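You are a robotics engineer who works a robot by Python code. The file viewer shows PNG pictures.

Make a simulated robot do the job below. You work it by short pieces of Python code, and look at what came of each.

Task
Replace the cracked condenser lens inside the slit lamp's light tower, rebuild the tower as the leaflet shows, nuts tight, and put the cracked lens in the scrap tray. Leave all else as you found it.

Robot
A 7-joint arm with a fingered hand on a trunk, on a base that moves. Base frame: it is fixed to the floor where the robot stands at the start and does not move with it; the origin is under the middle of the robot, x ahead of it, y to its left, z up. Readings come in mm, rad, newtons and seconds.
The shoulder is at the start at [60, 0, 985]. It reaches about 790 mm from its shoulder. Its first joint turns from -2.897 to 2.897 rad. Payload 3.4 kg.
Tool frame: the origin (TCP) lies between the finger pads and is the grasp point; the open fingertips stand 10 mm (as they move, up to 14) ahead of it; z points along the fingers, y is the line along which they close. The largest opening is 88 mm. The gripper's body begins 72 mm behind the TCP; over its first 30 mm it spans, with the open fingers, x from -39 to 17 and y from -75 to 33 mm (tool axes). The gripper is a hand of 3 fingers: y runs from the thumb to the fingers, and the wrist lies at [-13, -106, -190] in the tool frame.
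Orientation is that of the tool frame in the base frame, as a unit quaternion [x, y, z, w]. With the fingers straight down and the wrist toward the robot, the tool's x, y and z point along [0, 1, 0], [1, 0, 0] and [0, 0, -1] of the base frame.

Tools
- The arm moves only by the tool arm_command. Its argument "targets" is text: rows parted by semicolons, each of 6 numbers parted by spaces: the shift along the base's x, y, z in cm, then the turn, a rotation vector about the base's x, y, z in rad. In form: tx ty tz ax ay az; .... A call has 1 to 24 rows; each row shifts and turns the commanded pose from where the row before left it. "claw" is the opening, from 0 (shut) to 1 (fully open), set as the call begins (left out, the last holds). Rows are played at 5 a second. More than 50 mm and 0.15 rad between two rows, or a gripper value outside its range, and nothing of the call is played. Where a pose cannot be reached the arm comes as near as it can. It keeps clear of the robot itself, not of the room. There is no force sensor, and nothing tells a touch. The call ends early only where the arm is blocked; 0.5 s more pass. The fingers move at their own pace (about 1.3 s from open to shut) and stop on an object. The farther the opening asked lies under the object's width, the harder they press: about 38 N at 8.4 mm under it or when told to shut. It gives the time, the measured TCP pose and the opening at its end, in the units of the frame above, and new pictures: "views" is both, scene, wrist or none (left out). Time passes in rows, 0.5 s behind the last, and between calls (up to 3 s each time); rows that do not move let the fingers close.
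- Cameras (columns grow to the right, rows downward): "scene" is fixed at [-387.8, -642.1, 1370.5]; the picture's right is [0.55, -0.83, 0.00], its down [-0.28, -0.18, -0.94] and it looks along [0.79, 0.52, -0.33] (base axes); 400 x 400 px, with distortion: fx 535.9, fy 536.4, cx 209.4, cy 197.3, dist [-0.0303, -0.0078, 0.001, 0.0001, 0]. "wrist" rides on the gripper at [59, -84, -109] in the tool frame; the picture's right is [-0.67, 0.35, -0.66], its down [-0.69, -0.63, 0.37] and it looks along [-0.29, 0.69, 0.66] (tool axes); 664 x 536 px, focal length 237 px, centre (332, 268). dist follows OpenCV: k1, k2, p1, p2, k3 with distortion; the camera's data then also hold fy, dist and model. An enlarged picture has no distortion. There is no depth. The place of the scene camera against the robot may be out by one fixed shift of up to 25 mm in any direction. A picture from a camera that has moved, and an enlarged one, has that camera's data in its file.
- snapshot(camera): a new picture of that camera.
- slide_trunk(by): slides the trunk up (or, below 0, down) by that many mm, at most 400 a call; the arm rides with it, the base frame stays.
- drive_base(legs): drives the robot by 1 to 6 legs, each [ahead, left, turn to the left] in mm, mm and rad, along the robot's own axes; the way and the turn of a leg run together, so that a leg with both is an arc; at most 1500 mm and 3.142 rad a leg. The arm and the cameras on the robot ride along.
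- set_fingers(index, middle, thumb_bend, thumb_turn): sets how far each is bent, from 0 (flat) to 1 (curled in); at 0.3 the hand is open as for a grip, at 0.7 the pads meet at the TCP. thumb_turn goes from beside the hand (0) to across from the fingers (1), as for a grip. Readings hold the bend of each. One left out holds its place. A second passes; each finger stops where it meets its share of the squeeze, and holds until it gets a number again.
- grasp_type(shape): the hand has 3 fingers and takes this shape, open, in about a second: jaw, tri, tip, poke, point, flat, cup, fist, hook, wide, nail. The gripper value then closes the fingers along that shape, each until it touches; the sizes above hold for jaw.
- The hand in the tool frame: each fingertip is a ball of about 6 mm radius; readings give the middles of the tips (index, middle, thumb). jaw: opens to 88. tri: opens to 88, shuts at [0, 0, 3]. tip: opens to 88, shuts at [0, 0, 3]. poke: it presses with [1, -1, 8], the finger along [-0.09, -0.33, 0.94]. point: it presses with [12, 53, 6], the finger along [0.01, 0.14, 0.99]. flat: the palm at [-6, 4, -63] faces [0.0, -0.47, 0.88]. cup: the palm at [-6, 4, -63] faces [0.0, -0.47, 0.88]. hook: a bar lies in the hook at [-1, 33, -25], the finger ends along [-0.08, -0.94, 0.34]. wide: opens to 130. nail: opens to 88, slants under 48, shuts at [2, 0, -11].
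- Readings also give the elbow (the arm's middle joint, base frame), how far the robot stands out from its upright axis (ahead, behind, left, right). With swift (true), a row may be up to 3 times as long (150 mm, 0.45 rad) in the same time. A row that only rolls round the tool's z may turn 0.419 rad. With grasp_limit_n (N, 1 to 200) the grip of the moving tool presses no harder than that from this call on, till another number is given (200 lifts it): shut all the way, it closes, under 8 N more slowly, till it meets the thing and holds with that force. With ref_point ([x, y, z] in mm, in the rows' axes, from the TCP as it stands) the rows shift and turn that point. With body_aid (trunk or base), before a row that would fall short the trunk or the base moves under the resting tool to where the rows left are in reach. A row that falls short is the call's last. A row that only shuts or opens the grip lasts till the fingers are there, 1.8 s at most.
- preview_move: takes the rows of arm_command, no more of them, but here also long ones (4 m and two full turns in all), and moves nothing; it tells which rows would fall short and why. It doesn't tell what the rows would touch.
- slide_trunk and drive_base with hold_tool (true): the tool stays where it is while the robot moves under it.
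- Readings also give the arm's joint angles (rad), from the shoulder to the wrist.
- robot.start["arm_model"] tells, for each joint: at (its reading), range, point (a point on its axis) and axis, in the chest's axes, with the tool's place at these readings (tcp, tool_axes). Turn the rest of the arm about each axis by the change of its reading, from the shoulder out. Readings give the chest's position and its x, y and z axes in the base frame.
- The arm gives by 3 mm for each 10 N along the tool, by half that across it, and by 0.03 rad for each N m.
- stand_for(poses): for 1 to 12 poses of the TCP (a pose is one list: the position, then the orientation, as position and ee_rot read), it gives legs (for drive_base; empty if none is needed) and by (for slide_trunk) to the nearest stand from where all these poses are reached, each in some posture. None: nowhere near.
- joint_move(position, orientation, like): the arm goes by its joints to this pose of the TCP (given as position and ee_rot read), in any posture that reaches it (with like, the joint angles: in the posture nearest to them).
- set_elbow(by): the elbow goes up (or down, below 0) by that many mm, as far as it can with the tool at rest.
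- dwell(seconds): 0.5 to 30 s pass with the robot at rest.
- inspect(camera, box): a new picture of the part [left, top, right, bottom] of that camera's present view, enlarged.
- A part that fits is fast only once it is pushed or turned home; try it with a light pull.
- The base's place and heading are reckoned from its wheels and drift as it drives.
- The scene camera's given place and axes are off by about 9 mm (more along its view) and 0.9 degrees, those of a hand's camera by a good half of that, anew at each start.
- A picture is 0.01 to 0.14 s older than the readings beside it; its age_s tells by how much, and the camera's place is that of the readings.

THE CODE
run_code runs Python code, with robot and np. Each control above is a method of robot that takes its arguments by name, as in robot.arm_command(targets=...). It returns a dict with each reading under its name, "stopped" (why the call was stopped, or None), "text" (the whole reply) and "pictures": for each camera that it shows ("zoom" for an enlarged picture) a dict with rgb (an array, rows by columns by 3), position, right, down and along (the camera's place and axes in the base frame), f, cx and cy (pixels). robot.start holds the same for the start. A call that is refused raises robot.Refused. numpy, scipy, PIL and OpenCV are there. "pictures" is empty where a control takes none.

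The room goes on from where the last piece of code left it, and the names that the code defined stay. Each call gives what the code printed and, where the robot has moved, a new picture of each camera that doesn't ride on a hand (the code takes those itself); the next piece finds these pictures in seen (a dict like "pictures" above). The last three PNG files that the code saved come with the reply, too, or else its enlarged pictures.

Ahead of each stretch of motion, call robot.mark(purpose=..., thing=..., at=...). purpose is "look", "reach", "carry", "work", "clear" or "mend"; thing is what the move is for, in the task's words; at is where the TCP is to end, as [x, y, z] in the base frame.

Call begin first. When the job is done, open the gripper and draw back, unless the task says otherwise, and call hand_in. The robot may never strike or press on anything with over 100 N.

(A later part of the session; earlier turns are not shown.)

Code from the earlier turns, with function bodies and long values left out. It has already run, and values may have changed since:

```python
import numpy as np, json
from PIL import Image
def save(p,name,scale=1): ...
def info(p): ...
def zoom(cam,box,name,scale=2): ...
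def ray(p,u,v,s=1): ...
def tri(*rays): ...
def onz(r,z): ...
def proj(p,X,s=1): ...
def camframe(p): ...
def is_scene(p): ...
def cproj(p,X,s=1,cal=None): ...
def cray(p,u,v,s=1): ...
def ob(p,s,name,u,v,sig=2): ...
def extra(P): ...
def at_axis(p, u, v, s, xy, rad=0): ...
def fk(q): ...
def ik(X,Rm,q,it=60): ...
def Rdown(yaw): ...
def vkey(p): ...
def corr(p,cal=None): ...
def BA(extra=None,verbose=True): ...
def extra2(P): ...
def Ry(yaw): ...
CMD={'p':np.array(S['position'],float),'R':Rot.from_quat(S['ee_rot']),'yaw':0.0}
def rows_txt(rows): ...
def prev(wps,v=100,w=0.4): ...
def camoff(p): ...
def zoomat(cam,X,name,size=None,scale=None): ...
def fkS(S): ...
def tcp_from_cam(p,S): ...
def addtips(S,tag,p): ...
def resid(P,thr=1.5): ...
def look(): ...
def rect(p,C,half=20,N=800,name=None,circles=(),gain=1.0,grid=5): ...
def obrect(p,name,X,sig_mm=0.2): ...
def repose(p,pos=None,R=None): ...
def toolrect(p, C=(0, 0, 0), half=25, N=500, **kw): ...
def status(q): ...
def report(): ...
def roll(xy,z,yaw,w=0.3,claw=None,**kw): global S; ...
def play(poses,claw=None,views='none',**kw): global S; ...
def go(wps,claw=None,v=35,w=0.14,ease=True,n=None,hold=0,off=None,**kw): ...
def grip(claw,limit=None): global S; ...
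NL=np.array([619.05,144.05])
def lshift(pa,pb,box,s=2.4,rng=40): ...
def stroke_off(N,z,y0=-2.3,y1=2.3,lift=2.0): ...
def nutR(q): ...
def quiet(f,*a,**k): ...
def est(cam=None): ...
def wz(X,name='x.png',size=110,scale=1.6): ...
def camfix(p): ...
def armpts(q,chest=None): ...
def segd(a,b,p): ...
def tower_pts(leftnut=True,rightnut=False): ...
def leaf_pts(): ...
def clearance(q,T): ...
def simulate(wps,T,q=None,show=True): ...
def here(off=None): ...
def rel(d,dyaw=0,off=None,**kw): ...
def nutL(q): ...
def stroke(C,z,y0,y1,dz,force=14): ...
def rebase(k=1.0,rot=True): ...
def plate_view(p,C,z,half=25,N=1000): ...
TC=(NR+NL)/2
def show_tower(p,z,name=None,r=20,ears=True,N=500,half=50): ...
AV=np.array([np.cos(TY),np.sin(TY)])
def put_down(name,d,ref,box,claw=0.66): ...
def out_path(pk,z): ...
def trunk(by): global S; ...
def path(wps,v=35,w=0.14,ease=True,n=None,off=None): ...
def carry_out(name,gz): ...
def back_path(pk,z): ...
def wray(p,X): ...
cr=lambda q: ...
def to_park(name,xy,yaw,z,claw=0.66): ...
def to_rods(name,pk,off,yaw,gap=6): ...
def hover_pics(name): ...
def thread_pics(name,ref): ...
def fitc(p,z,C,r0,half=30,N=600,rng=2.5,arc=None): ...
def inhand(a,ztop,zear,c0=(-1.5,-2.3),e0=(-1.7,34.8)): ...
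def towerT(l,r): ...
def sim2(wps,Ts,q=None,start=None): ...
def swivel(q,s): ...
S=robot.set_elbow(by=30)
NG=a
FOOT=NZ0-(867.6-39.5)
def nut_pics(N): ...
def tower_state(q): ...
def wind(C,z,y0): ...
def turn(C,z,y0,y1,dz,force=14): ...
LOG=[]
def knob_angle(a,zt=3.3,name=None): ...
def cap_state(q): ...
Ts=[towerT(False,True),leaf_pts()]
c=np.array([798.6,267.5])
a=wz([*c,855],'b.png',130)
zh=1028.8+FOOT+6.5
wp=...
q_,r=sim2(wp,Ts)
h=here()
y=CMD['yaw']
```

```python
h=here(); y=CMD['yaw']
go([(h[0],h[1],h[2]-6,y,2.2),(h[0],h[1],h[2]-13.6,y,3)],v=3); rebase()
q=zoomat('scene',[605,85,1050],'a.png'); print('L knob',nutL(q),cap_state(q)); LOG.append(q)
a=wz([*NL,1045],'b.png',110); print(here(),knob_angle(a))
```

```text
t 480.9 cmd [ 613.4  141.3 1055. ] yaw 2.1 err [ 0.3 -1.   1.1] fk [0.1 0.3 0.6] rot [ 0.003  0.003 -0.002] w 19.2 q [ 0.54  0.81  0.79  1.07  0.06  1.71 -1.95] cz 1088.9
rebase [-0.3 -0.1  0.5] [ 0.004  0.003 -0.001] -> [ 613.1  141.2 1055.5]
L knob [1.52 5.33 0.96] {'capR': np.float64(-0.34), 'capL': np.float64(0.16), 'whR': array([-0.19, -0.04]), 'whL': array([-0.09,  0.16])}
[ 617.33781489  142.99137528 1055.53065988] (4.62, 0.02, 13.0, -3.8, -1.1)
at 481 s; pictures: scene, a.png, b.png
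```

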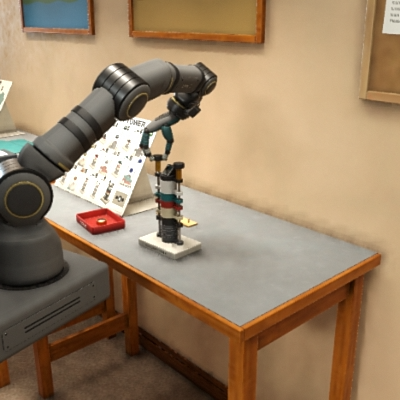

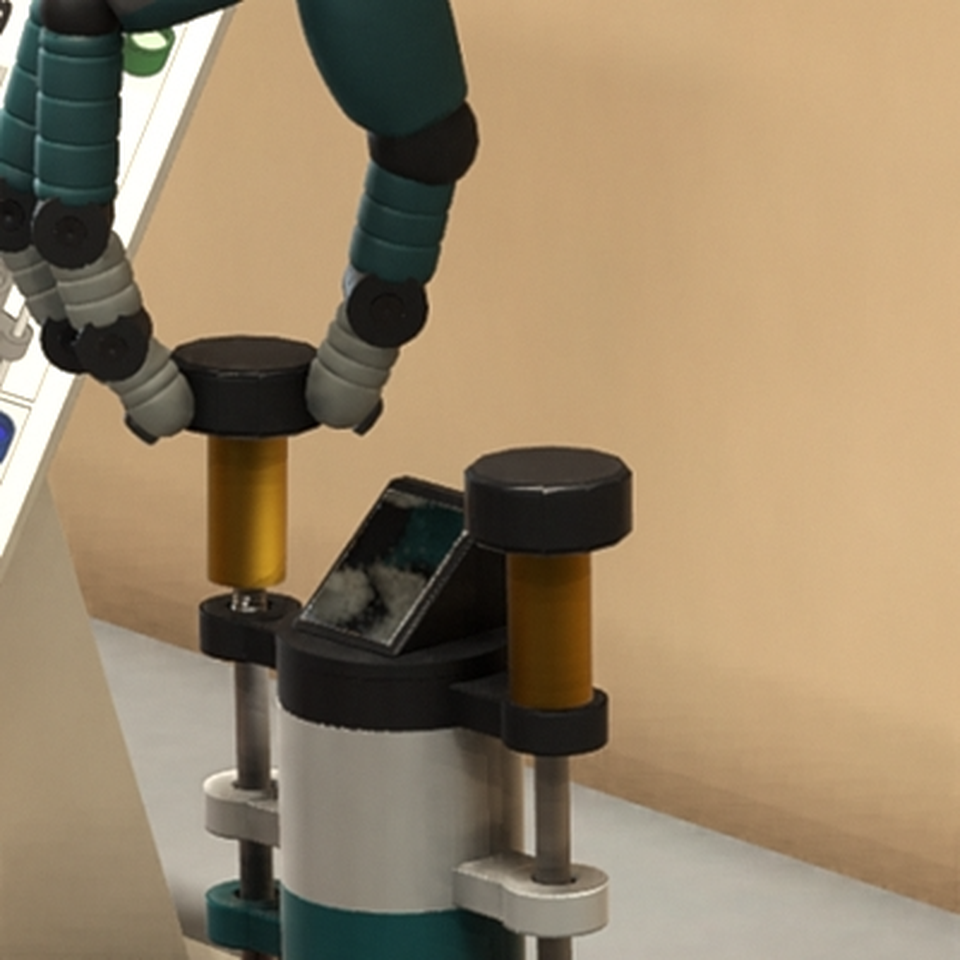

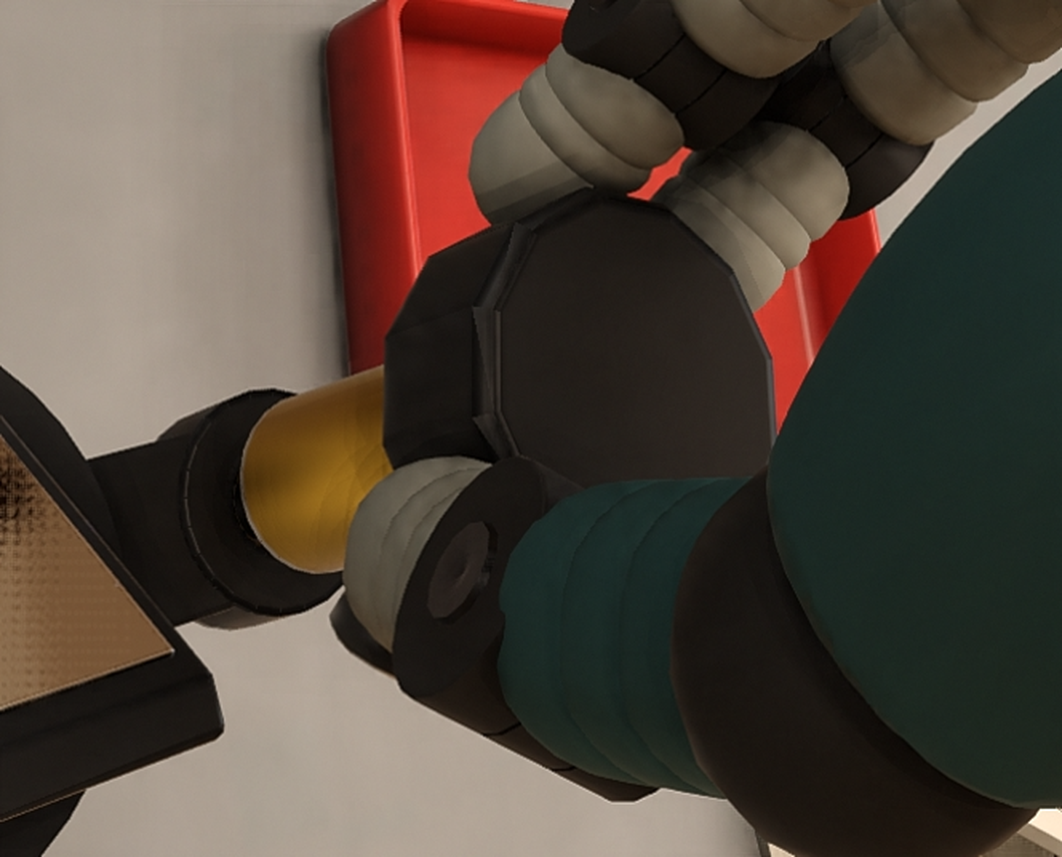

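```python
OFF=np.array([-4.0,-0.8,0]); h=here(); print(h)
robot.mark(purpose='work',thing='left nut, screw it down',at=[*NL,1051])
CLx=np.array([618.5,143.6])
wp=[(h[0],h[1],h[2]-2.0,CMD['yaw']-0.02,2),(*CLx,h[2]-2.8,-2.25)]
q_,r=sim2(wp,Ts); print(r)
go(wp,w=0.148); rebase(); print(S['fingertips'])
q=zoomat('scene',[605,85,1050],'a.png'); print('L knob',nutL(q),cap_state(q))
a=wz([*NL,1045],'b.png',110); print(here(),knob_angle(a))
```

```text
[ 617.0060529   142.56718988 1055.52980925]
([{'fore': 141, 'wrist': 125, 'hand': 68, 'cam': 83}, {'fore': 192, 'wrist': 176, 'hand': 191, 'cam': 165}], array([ 378.,  148., 1257.]), array([-0.14,  0.75,  0.17,  0.99, -0.49,  1.94,  2.49]))
t 488.2 cmd [ 621.1  140.5 1052.7] yaw -2.25 err [ 1.2 -2.4  1. ] fk [ 2.8 -3.5  1.7] rot [-0.004 -0.005  0.   ] w 18.3 q [-0.    0.77  0.42  0.99 -0.64  1.98  2.56] cz 1089.3
rebase [ 1.3 -2.5  1.1] [-0.005 -0.004  0.   ] -> [ 622.4  138.  1053.9]
[[6.2, 11.1, 3.1], [-10.1, 16.3, 3.3], [-0.5, -17.6, 2.1]]
L knob [5.4  3.85 0.78] {'capR': np.float64(-0.34), 'capL': np.float64(0.16), 'whR': array([-0.19,  0.06]), 'whL': array([-0.19,  0.06])}
[ 619.76439867  141.09416311 1053.84020046] (4.04, -0.04, 13.0, -3.8, -2.1)
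at 488 s; pictures: scene, a.png, b.png
```

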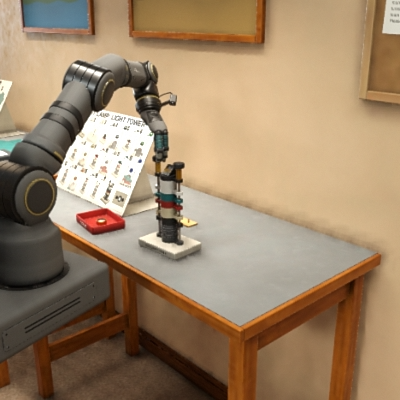

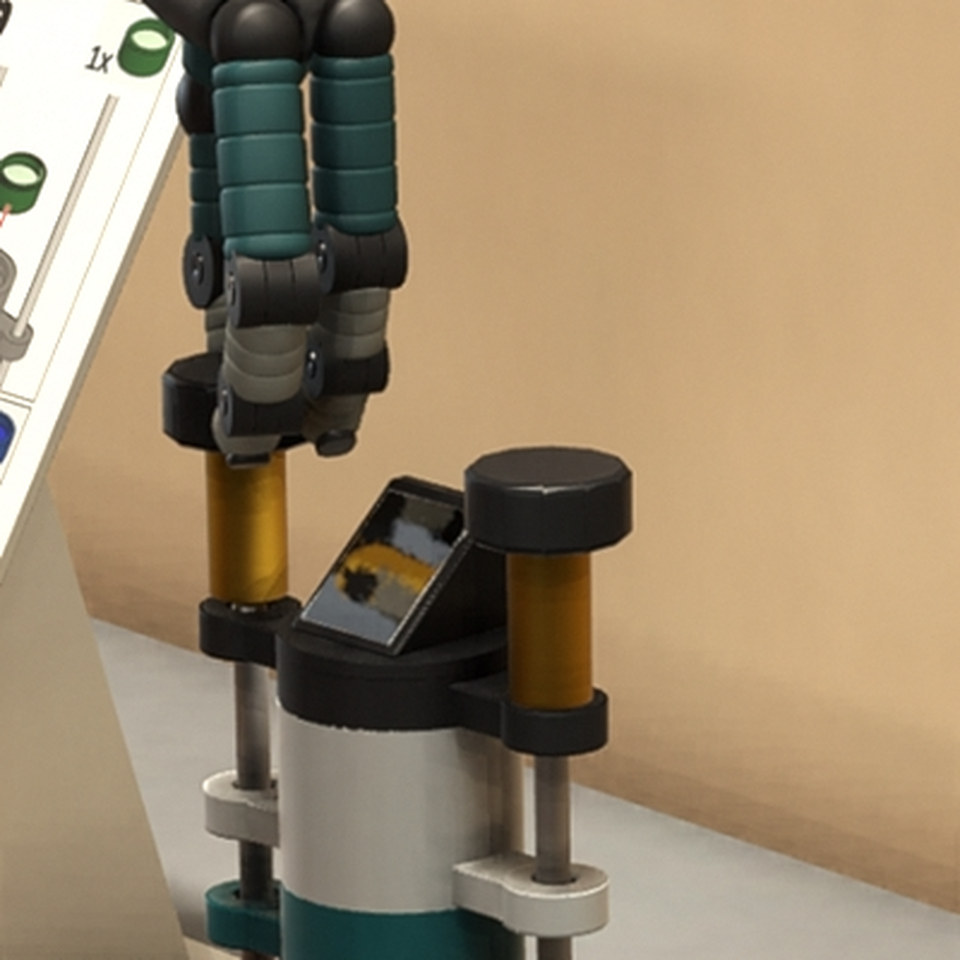

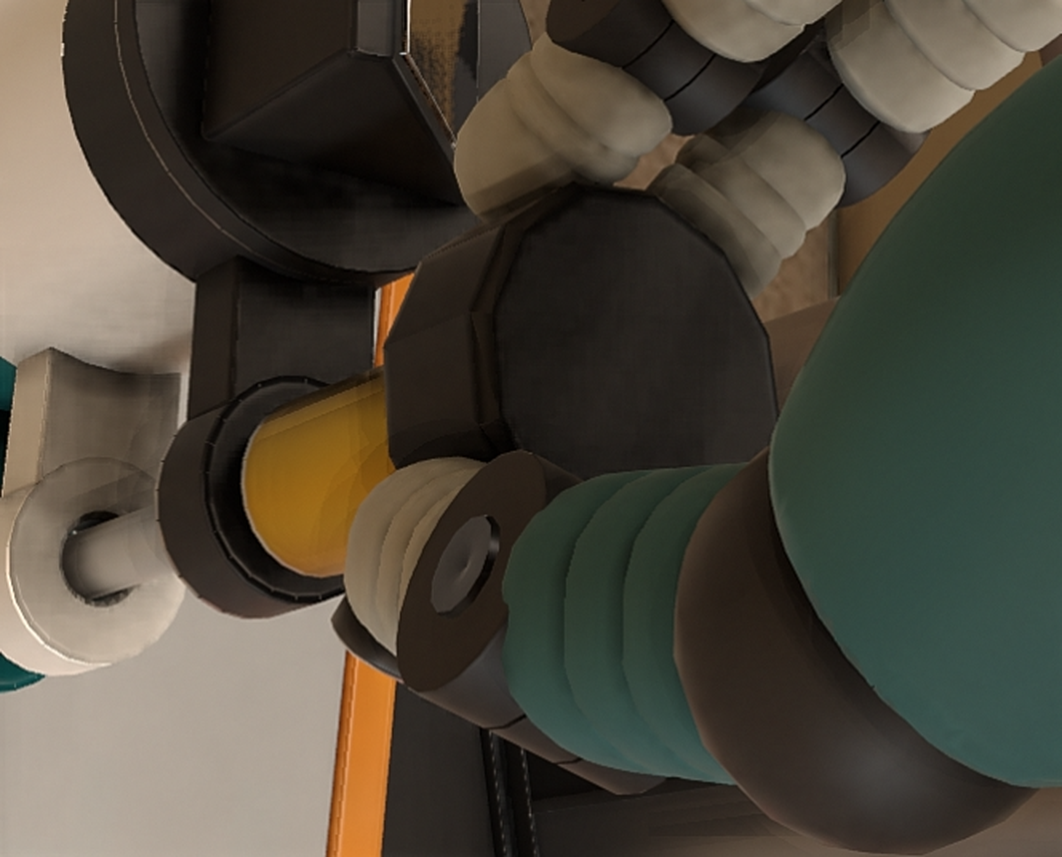

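```python
OFF=np.array([-1.8,-0.3,0]); CLx=np.array([618.7,143.9]); hL=2.9
for k in range(4):
    z=1050.9+hL
    quiet(wind,CLx,z,2.2)
    q=zoomat('scene',[605,85,1050],'a.png'); m=nutL(q); a=wz([*NL,1045],'b.png',110); ka=knob_angle(a)
    print('before stroke: knob',m,cap_state(q),'hand',here().round(1),ka); LOG.append(q)
    if m[2]<0.9 or abs(m[1]-hL)>0.5: print('unexpected'); break
    hL=m[1]
    if k==3 or hL<0.95: break
    quiet(turn,CLx,1050.9+hL,2.2,-2.2,-0.75); quiet(rebase,0.6); hL-=0.66
    q=zoomat('scene',[605,85,1050],'c.png'); print('after: tower',tower_state(q),'hand',here().round(1),S['gripper_width'])
```

```text
rebase [-1.1  1.3 -0.4] [0.001 0.006 0.008] -> [ 616.4  143.9 1053.6]
before stroke: knob [1.33 2.96 0.98] {'capR': np.float64(-0.34), 'capL': np.float64(0.16), 'whR': array([-0.19,  0.06]), 'whL': array([-0.09,  0.06])} hand [ 618.   144.7 1053.6] (8.24, -0.2, 13.0, -2.2, -2.3)
t 501.8 cmd [ 620.   142.6 1053.1] yaw -2.2 err [-1.6 -1.2 -0.9] fk [ 0.6 -3.   0.9] rot [ 0.003 -0.005  0.005] w 19.4 q [-0.02  0.73  0.39  1.05 -0.62  1.94  2.52] cz 1089.1
rebase [-1.  -1.6 -0. ] [ 0.002 -0.004  0.004] -> [ 619.4  141.6 1053.1]
after: tower (array([-0.19,  0.06]), array([-0.19,  0.16])) hand [ 618.1  142.9 1053.1] 19.4
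rebase [ 0.1  2.6 -0.3] [ 0.002 -0.003 -0.006] -> [ 617.2  144.6 1053. ]
before stroke: knob [1.23 2.37 0.99] {'capR': np.float64(-0.34), 'capL': np.float64(0.16), 'whR': array([-0.19,  0.06]), 'whL': array([-0.19,  0.06])} hand [ 618.8  145.4 1053. ] (3.67, -0.22, 12.4, 0.2, -2.3)
t 515.9 cmd [ 620.   142.6 1052.5] yaw -2.2 err [-1.1 -1.3  1.4] fk [ 0.4 -1.8  0.9] rot [-0.004 -0.007 -0.001] w 20.1 q [-0.    0.74  0.44  1.04 -0.65  1.96  2.54] cz 1088.5
rebase [-0.8 -1.2  1. ] [-0.004 -0.007 -0.002] -> [ 619.5  141.9 1053.1]
after: tower (array([-0.19,  0.06]), array([-0.19,  0.16])) hand [ 618.2  143.2 1053.1] 20.1
rebase [0.7 1.3 0.2] [-0.003  0.002  0.   ] -> [ 617.5  143.8 1052.7]
before stroke: knob [1.23 1.68 0.99] {'capR': np.float64(-0.34), 'capL': np.float64(0.26), 'whR': array([-0.19,  0.06]), 'whL': array([-0.19,  0.06])} hand [ 619.1  144.7 1052.7] (7.86, -0.16, 13.0, 0.2, -2.1)
t 530.3 cmd [ 620.   142.6 1051.8] yaw -2.2 err [-2.5 -0.8  1.3] fk [ 0.  -0.7 -0. ] rot [-0.001 -0.004  0.005] w 18.6 q [-0.02  0.74  0.41  1.04 -0.64  1.95  2.53] cz 1088.0
rebase [-1.2 -0.2  0.4] [-0.002 -0.002  0.007] -> [ 619.3  142.5 1052.1]
after: tower (array([-0.28,  0.06]), array([-0.28,  0.16])) hand [ 618.   143.8 1052.1] 18.6
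rebase [0.1 0.7 0.7] [ 0.     0.002 -0.002] -> [ 617.1  143.5 1052.4]
before stroke: knob [1.23 0.99 0.99] {'capR': np.float64(-0.34), 'capL': np.float64(0.26), 'whR': array([-0.28,  0.06]), 'whL': array([-0.19,  0.16])} hand [ 618.8  144.3 1052.4] (8.74, -0.26, 13.0, 0.2, -1.7)
at 535 s; pictures: scene, c.png, a.png, b.png
```

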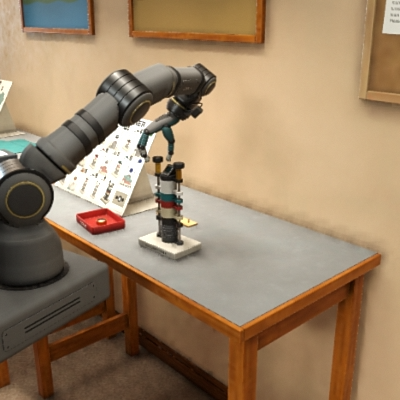

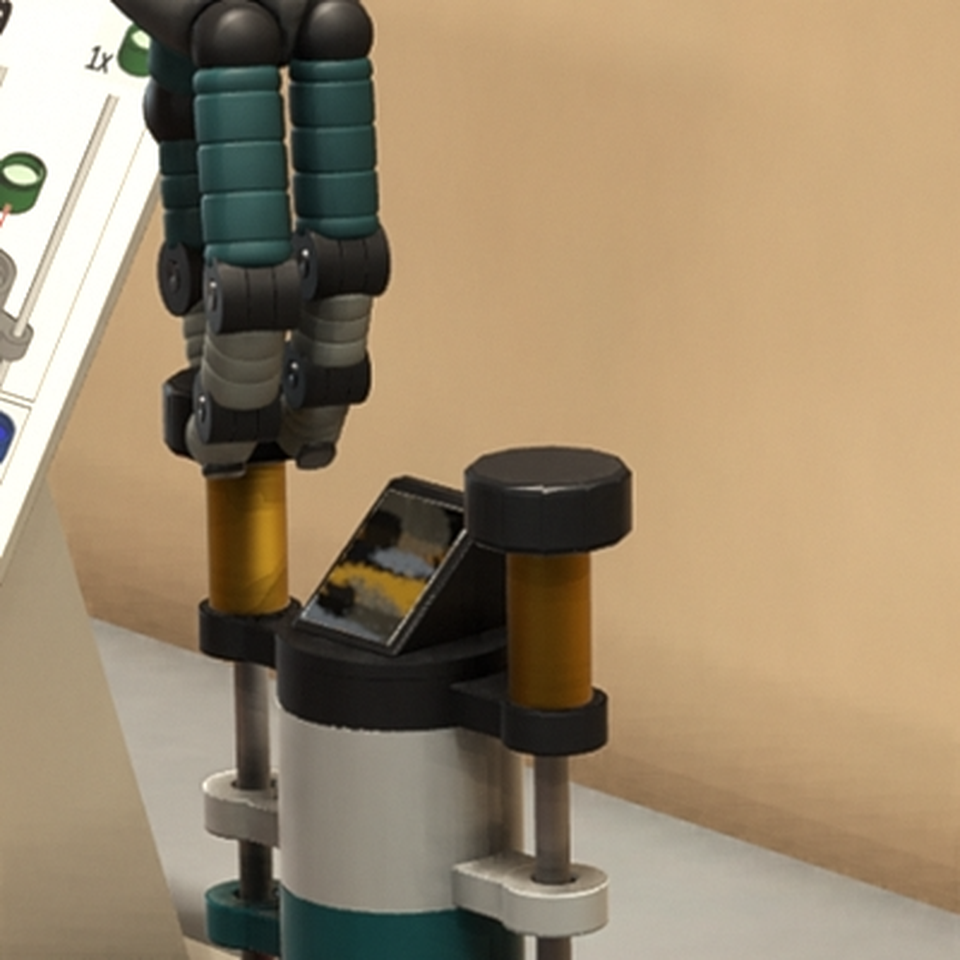

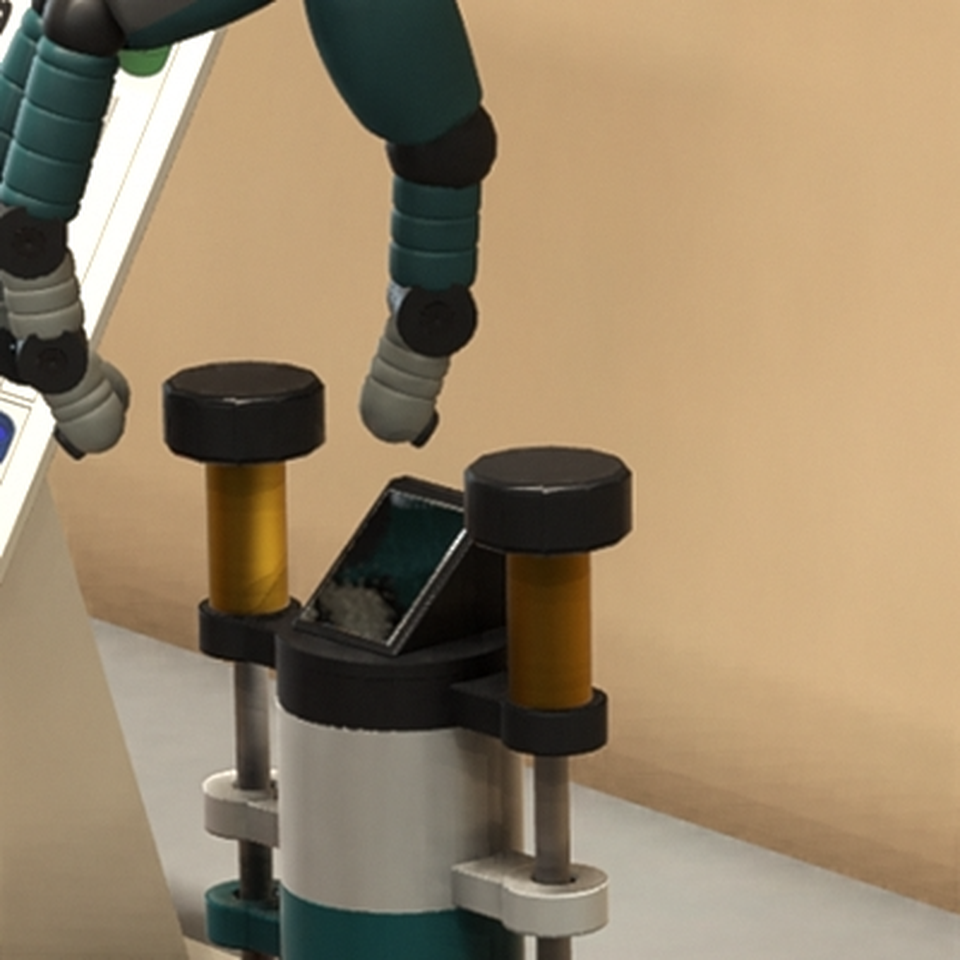

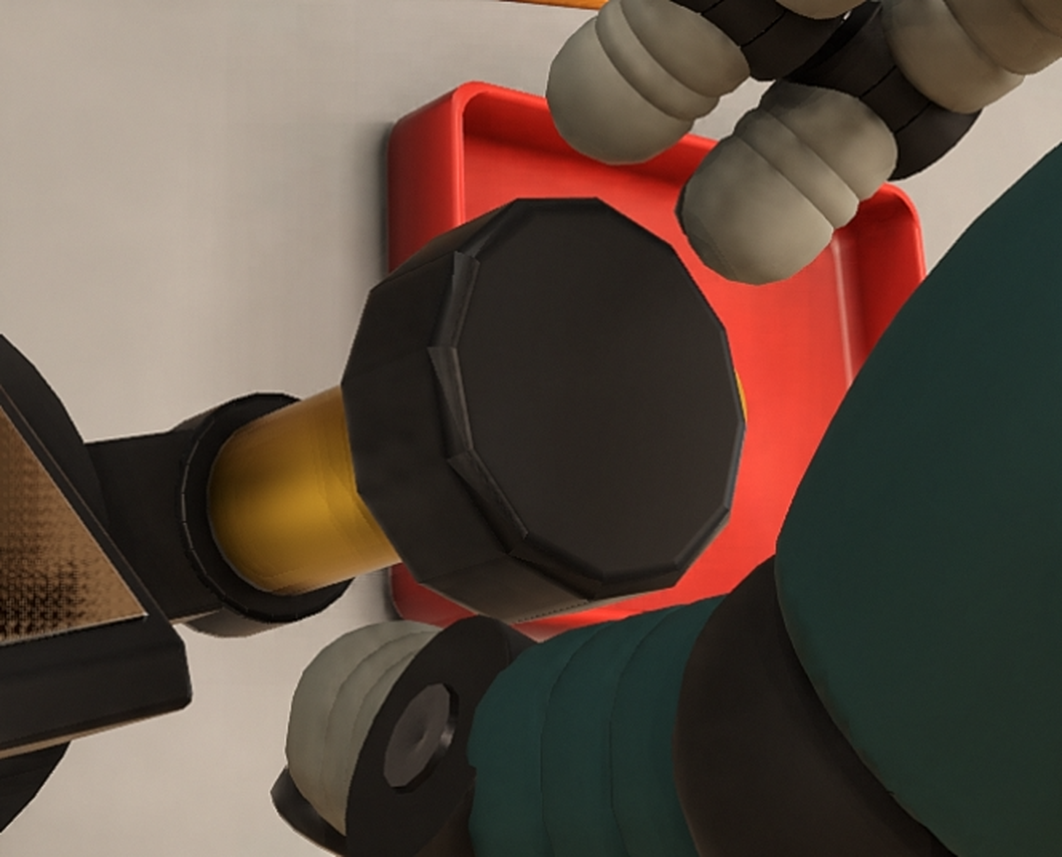

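```python
QB=zoomat('scene',[*TC,835],'c.png')
def base_state():
    q=zoomat('scene',[*TC,835],'x.png')
    return q
CLx=np.array([617.9,143.5]); z=1051.4
def probe(N,fn):
    a=wz([*N,1050],'b.png',110); ka=knob_angle(a)
    q=zoomat('scene',[605,85,1050],'a.png'); cs=cap_state(q)
    print('yaw %.2f'%CMD['yaw'],'knob',fn(q),'ang',ka,'cap',cs['capR'],cs['capL'],'wh',cs['whR'],cs['whL'],'w',S['gripper_width'],'hand',here().round(1))
    return ka,cs
go([(*CLx,z,1.94)],n=2)
go([(*CLx,z,1.94)],claw=0.0,n=1,hold=3,grasp_limit_n=14)
k0,c0=probe(NL,nutL)
go([(*CLx,z-0.5,-0.6)],w=0.148); quiet(rebase,0.6)
k1,c1=probe(NL,nutL)
```

```text
t 536.2 cmd [ 616.1  143.1 1051.4] yaw 1.94 err [-0.1  1.2  0.5] fk [ 1.  -0.7  1.1] rot [-0.003  0.004 -0.003] w 39.0 q [ 0.6   0.77  0.83  1.16  0.08  1.59 -1.83] cz 1088.1
t 537.8 cmd [ 616.1  143.1 1051.4] yaw 1.94 err [-0.2  1.1  0.1] fk [ 0.8 -0.2  0.9] rot [-0.003  0.004 -0.001] w 20.0 q [ 0.6   0.78  0.83  1.16  0.08  1.59 -1.83] cz 1088.1
yaw 1.94 knob [1.23 0.99 0.99] ang (6.89, -0.04, 13.0, -1.4, -1.9) cap -0.34 0.26 wh [-0.28  0.06] [-0.28  0.16] w 20.0 hand [ 617.9  143.5 1051.4]
t 542.4 cmd [ 619.2  144.8 1050.9] yaw -0.6 err [ 1.2 -0.   1.3] fk [ 2.7 -0.6  0.8] rot [-0.003 -0.006  0.001] w 18.6 q [ 0.36  0.13  0.62  1.91 -0.79  0.82  1.31] cz 1088.1
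rebase [1.8 0.  0.9] [-0.003 -0.006  0.001] -> [ 620.2  144.8 1051.4]
yaw -0.60 knob [1.33 0.69 0.98] ang (7.46, -0.08, 13.0, -2.0, -2.1) cap -0.43 0.16 wh [-0.47  0.06] [-0.19  0.06] w 18.6 hand [ 619.   143.5 1051.4]
at 543 s; pictures: scene, c.png, b.png, a.png
```

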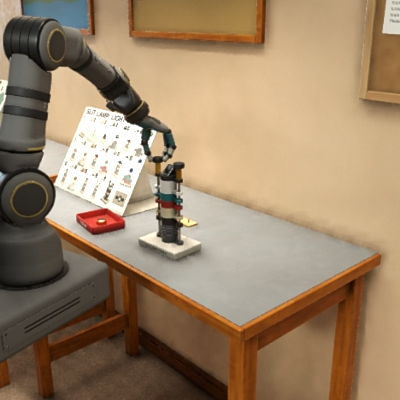

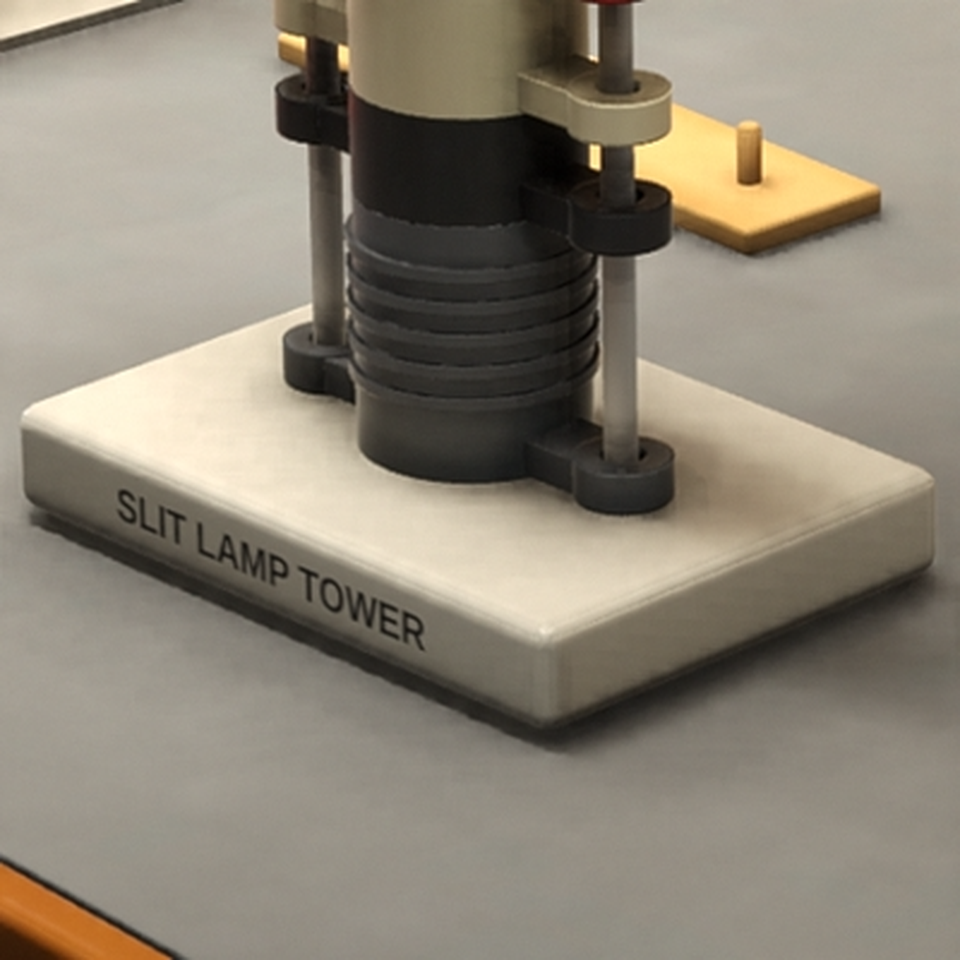

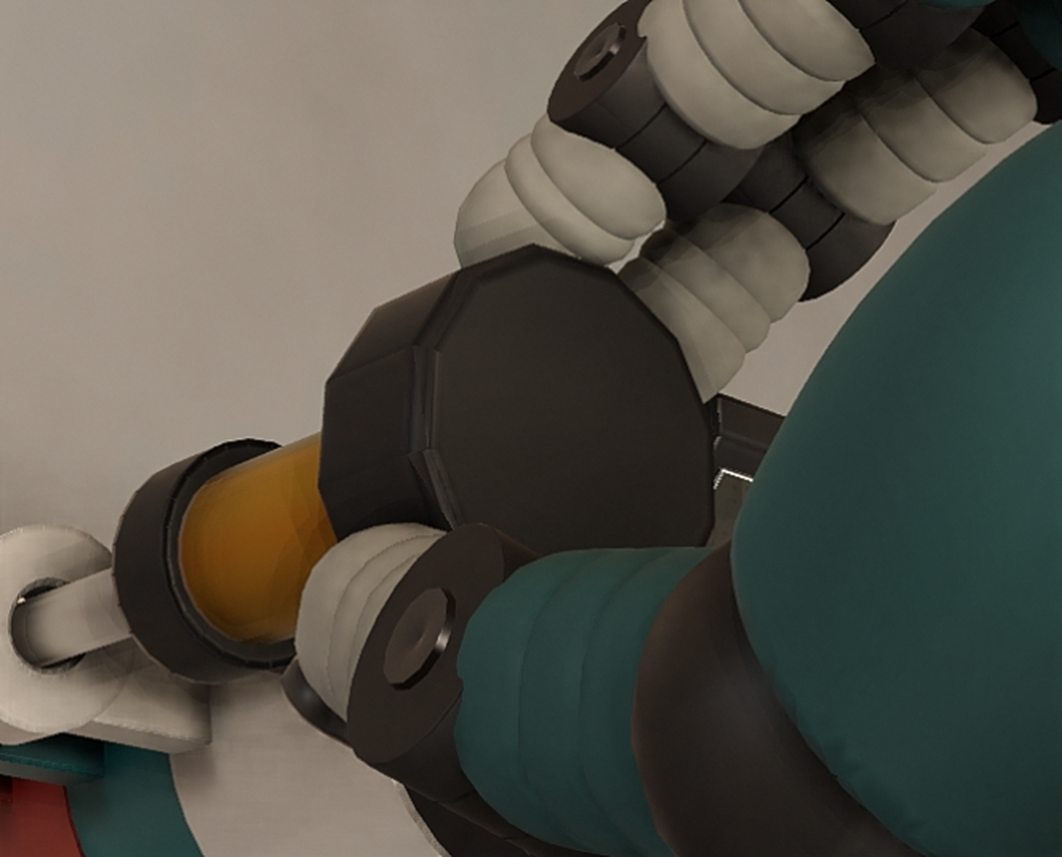

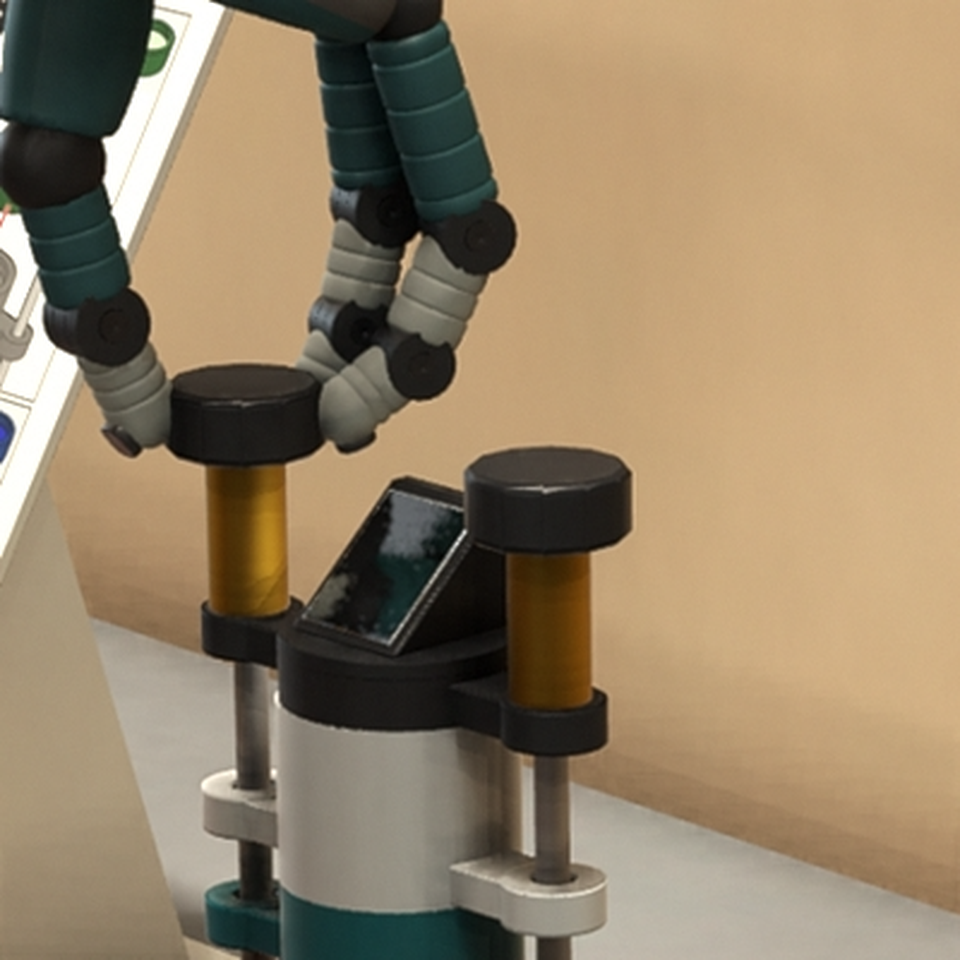

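```python
def base_state():
    q=zoomat('scene',[*TC,835],'c.png')
    r=np.array([lshift(QB,q,b)[:2] for b in((100,470,260,590),(480,600,620,740),(830,440,940,600))]); return r
print(base_state().tolist())
for yw in(-1.4,-2.2):
    h=here(); go([(*(0.5*h[:2]+0.5*CLx),h[2]-0.25,yw)],w=0.12); quiet(rebase,0.6)
    k1,c1=probe(NL,nutL); b=base_state(); print('base',b.tolist())
    if abs(b).max()>1.0 or abs(k1[1]+0.06)>0.12: break
```

```text
[[0.0, -0.0], [0.09, -0.0], [-0.09, 0.1]]
t 544.6 cmd [ 620.3  143.5 1051.2] yaw -1.4 err [ 1.5 -0.8  1.4] fk [ 2.7 -2.9  1.1] rot [ 0.003 -0.012 -0.001] w 18.1 q [ 0.15  0.43  0.59  1.55 -0.87  1.47  2.02] cz 1088.8
rebase [ 1.5 -1.5  1.4] [ 0.003 -0.01  -0.   ] -> [ 621.1  142.6 1052. ]
yaw -1.40 knob [0.85 0.49 0.97] ang (6.65, -0.06, 12.7, -3.0, -2.3) cap -0.43 0.06 wh [-1.04  0.16] [-0.85  0.16] w 18.1 hand [ 619.3  142.6 1052. ]
base [[0.0, -0.0], [0.09, -0.0], [-0.09, 0.2]]
t 546.7 cmd [ 619.9  141.8 1051.7] yaw -2.2 err [-0.6 -2.4  0.3] fk [ 2.3 -3.9  0.2] rot [-0.004 -0.007  0.003] w 18.6 q [-0.    0.74  0.43  1.04 -0.65  1.95  2.54] cz 1088.8
rebase [ 0.4 -2.6  0.1] [-0.003 -0.006  0.002] -> [ 620.1  140.2 1051.8]
yaw -2.20 knob [ 1.14 -0.79  0.78] ang (6.66, -0.02, 12.7, -3.0, -2.3) cap -0.34 -0.04 wh [-0.85  0.06] [-0.47  0.26] w 18.6 hand [ 618.9  141.5 1051.8]
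base [[0.0, -0.0], [0.0, -0.0], [-0.09, -0.0]]
at 547 s; pictures: scene, b.png, a.png, c.png
```

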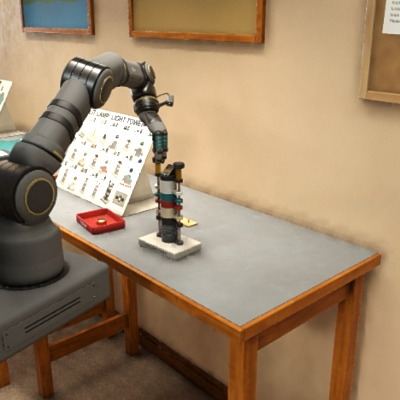

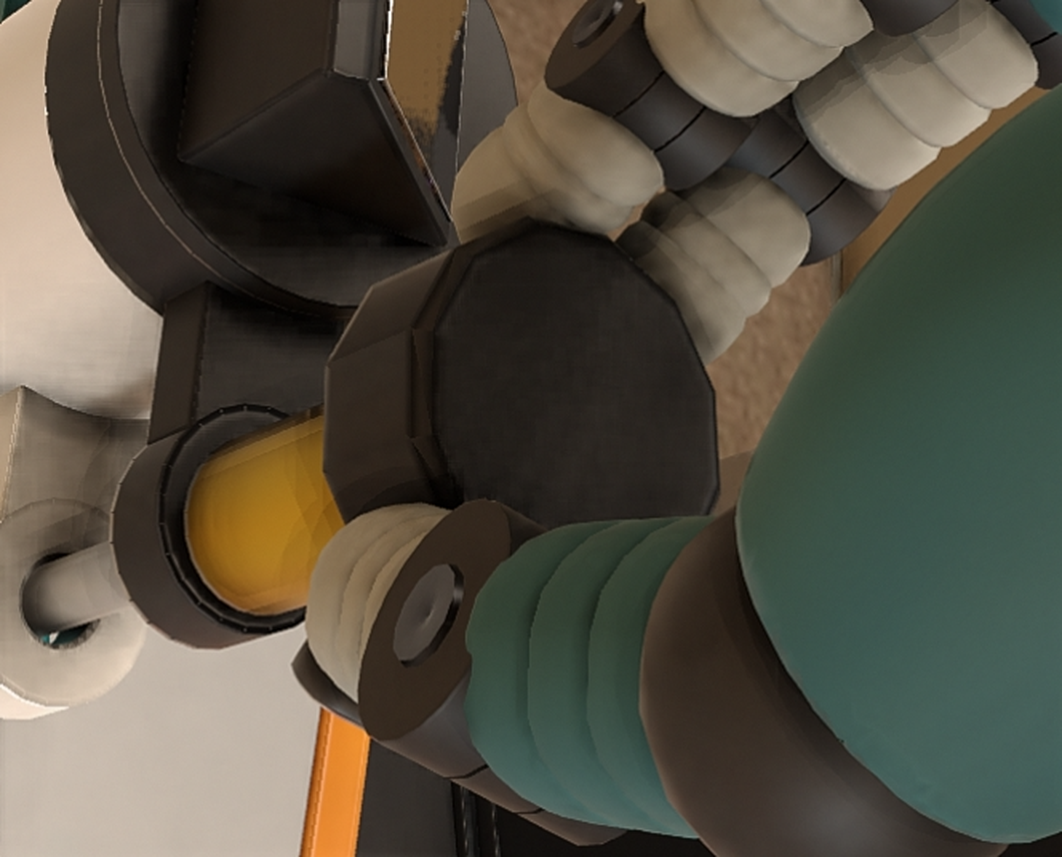

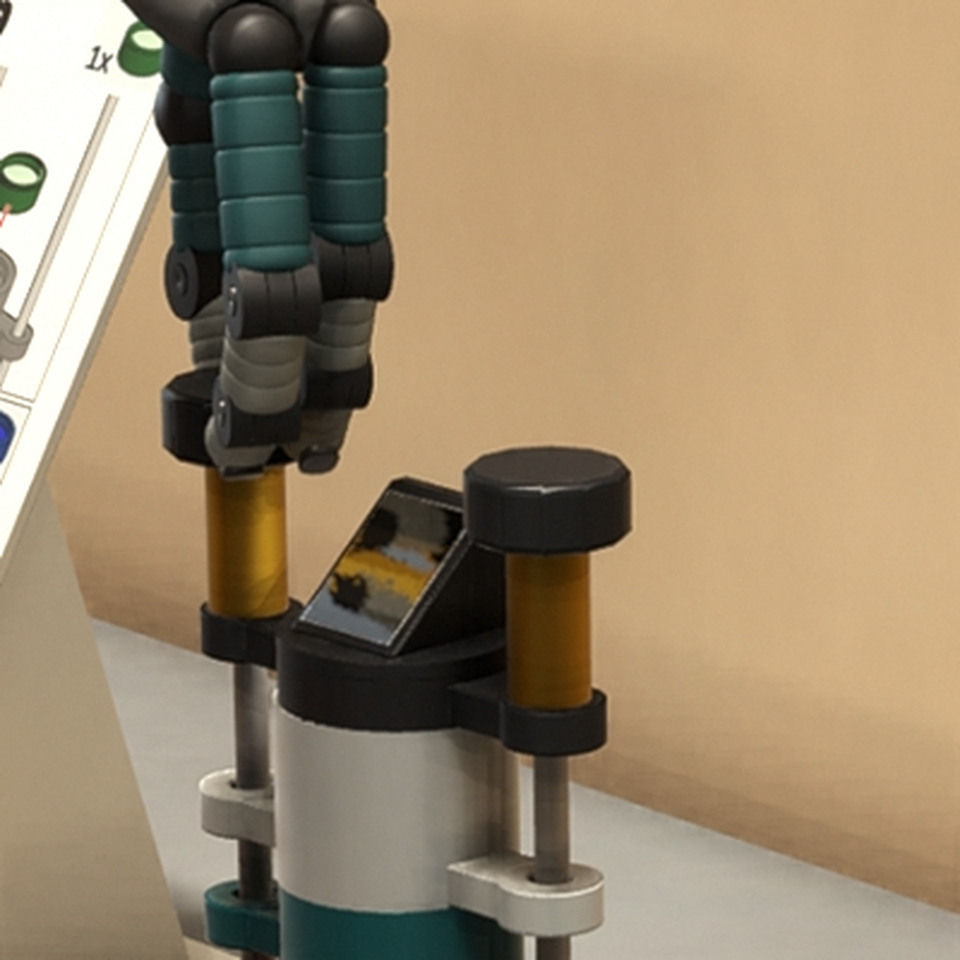

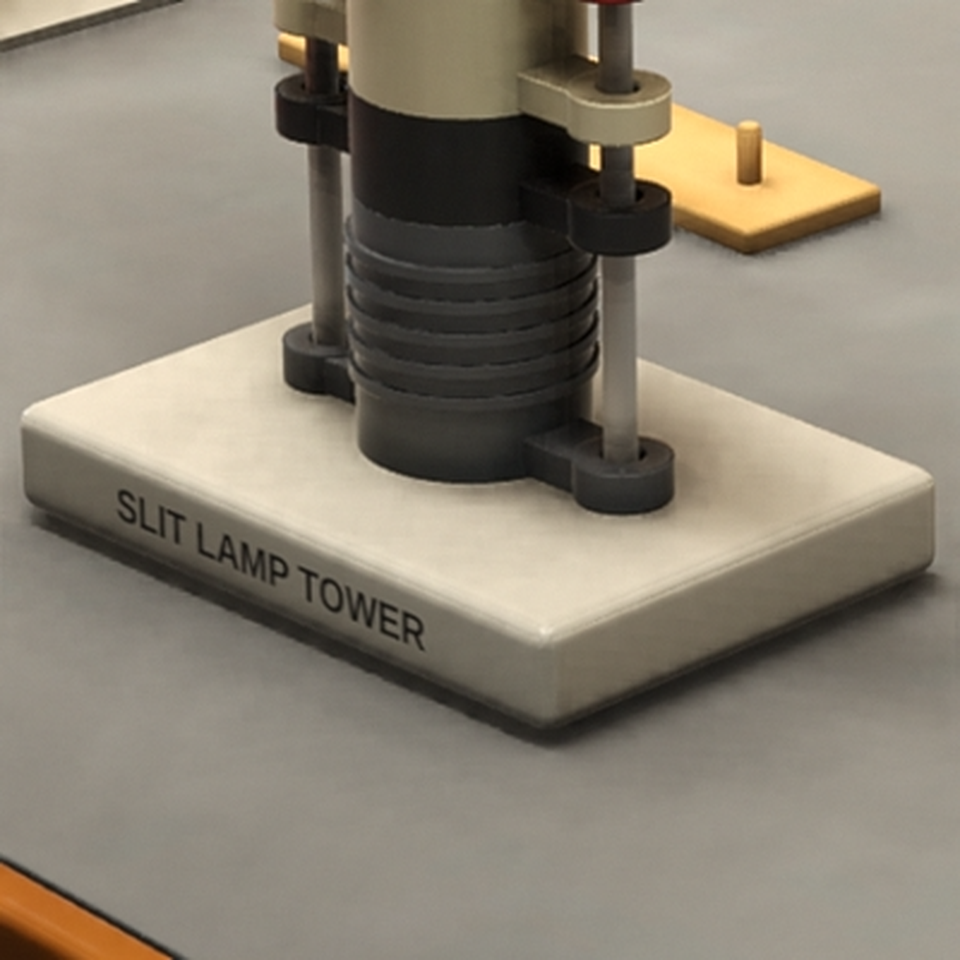

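```python
robot.mark(purpose='work',thing='left nut, tighten',at=[*NL,1051])
CLx=np.array([618.0,143.3]); z=1050.6
y0=CMD['yaw']-0.02+7*np.pi/6
wind(CLx,z,y0)
k0,c0=probe(NL,nutL)
go([(*CLx,z,y0)],claw=0.0,n=1,hold=3,grasp_limit_n=14)
k0,c0=probe(NL,nutL)
for i in range(4):
    yw=CMD['yaw']-(1.0 if i==0 else 0.6)
    h=here(); go([(*(0.5*h[:2]+0.5*CLx),z-0.15*(i+1),yw)],w=0.12); quiet(rebase,0.6)
    k1,c1=probe(NL,nutL); b=base_state(); print('base',b.tolist())
    if abs(b).max()>0.8 or abs(k1[1]-k0[1])>0.11: break
```

```text
t 548.2 cmd [ 620.1  140.2 1051.8] yaw -2.2 err [-1.1  1.4  1.4] fk [ 0.3  1.7 -0.3] rot [ 0.009  0.005 -0.002] w 39.7 q [-0.    0.74  0.43  1.04 -0.64  1.95  2.53] cz 1088.8
   tips [[5.6, 26.4, 3.3], [-9.3, 26.9, 4.0], [-0.3, -26.9, 1.7]]
t 551.4 cmd [ 616.3  143.8 1050.6] yaw 1.45 err [-2.2  0.6  0.8] fk [-1.3  1.2 -0.2] rot [-0.004 -0.006 -0.004] w 39.3 q [ 0.78  0.54  0.82  1.5   0.28  1.2  -1.58] cz 1088.0
rebase [-2.2  1.4  0.2] [-0.003 -0.006 -0.003] -> [ 615.   144.7 1050.7]
yaw 1.44 knob [1.23 0.4  0.98] ang (10.98, -0.02, 13.0, -3.8, -2.1) cap -0.34 -0.04 wh [-0.85  0.06] [-0.57  0.16] w 39.3 hand [ 616.7  144.2 1050.7]
t 552.8 cmd [ 616.3  143.8 1050.6] yaw 1.45 err [-1.3  0.6  0. ] fk [ 0.2 -0.1  0.8] rot [-0.008  0.002 -0.004] w 21.3 q [ 0.76  0.55  0.82  1.48  0.26  1.22 -1.57] cz 1088.0
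yaw 1.45 knob [1.23 0.3  0.9 ] ang (7.37, -0.02, 13.0, -2.4, -1.9) cap -0.34 0.06 wh [-0.76  0.06] [-0.38  0.26] w 21.3 hand [ 618.   143.3 1050.6]
t 555.3 cmd [ 617.5  145.1 1050.4] yaw 0.45 err [1.  1.1 1.1] fk [1.5 0.5 0.5] rot [-0.004  0.     0.003] w 20.0 q [ 0.74  0.11  0.71  1.93  0.41  0.59 -0.79] cz 1088.0
rebase [0.8 1.3 0.5] [-0.004  0.     0.002] -> [ 617.9  145.8 1050.7]
yaw 0.45 knob [1.42 0.1  0.85] ang (8.28, 0.08, 13.0, -3.0, -1.1) cap -0.34 -0.04 wh [-0.85 -0.04] [-0.28  0.26] w 20.0 hand [ 618.5  144.1 1050.7]
base [[0.0, -0.0], [0.0, -0.0], [-0.09, 0.1]]
t 557.0 cmd [ 618.8  145.4 1050.3] yaw -0.15 err [1.1 1.4 1. ] fk [1.3 0.3 1.1] rot [-0.004  0.002  0.002] w 19.0 q [ 0.52  0.04  0.64  2.   -0.38  0.51  0.53] cz 1088.0
rebase [1.1 1.1 0.6] [-0.004  0.     0.001] -> [ 619.4  146.1 1050.7]
yaw -0.15 knob [1.33 0.2  0.99] ang (8.29, 0.02, 13.0, -2.8, -0.9) cap -0.34 -0.14 wh [-0.85  0.06] [-0.28  0.16] w 19.0 hand [ 618.9  144.3 1050.7]
base [[0.0, -0.0], [0.0, -0.0], [-0.09, 0.1]]
t 558.8 cmd [ 619.9  144.9 1050.1] yaw -0.75 err [0.4 0.2 0.2] fk [ 0.8 -0.8  0.7] rot [ 0.001 -0.006 -0.001] w 19.0 q [ 0.31  0.17  0.62  1.87 -0.83  0.94  1.48] cz 1088.0
rebase [0.1 0.1 0.4] [-0.    -0.005 -0.   ] -> [ 619.9  145.  1050.4]
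yaw -0.75 knob [0.85 0.1  0.99] ang (7.76, 0.06, 13.0, -2.6, -0.9) cap -0.34 -0.24 wh [-1.23  0.06] [-0.66  0.16] w 19.0 hand [ 618.5  143.9 1050.4]
base [[0.0, -0.1], [0.09, -0.0], [-0.09, 0.3]]
t 560.7 cmd [ 620.1  143.7 1050. ] yaw -1.35 err [ 1.2 -0.6  1.1] fk [ 1.3 -1.   0.7] rot [-0.003 -0.008 -0.003] w 19.1 q [ 0.17  0.42  0.6   1.58 -0.88  1.44  2.  ] cz 1088.0
rebase [ 0.9 -0.3  0.4] [-0.001 -0.008 -0.004] -> [ 620.6  143.5 1050.3]
yaw -1.35 knob [ 0.76 -0.    0.97] ang (6.66, 0.04, 13.0, -2.0, -1.3) cap -0.34 -0.34 wh [-1.23  0.06] [-0.85  0.06] w 19.1 hand [ 618.8  143.4 1050.2]
base [[-0.09, -0.0], [0.09, -0.0], [-0.19, 0.3]]
at 561 s; pictures: scene, b.png, a.png, c.png
```

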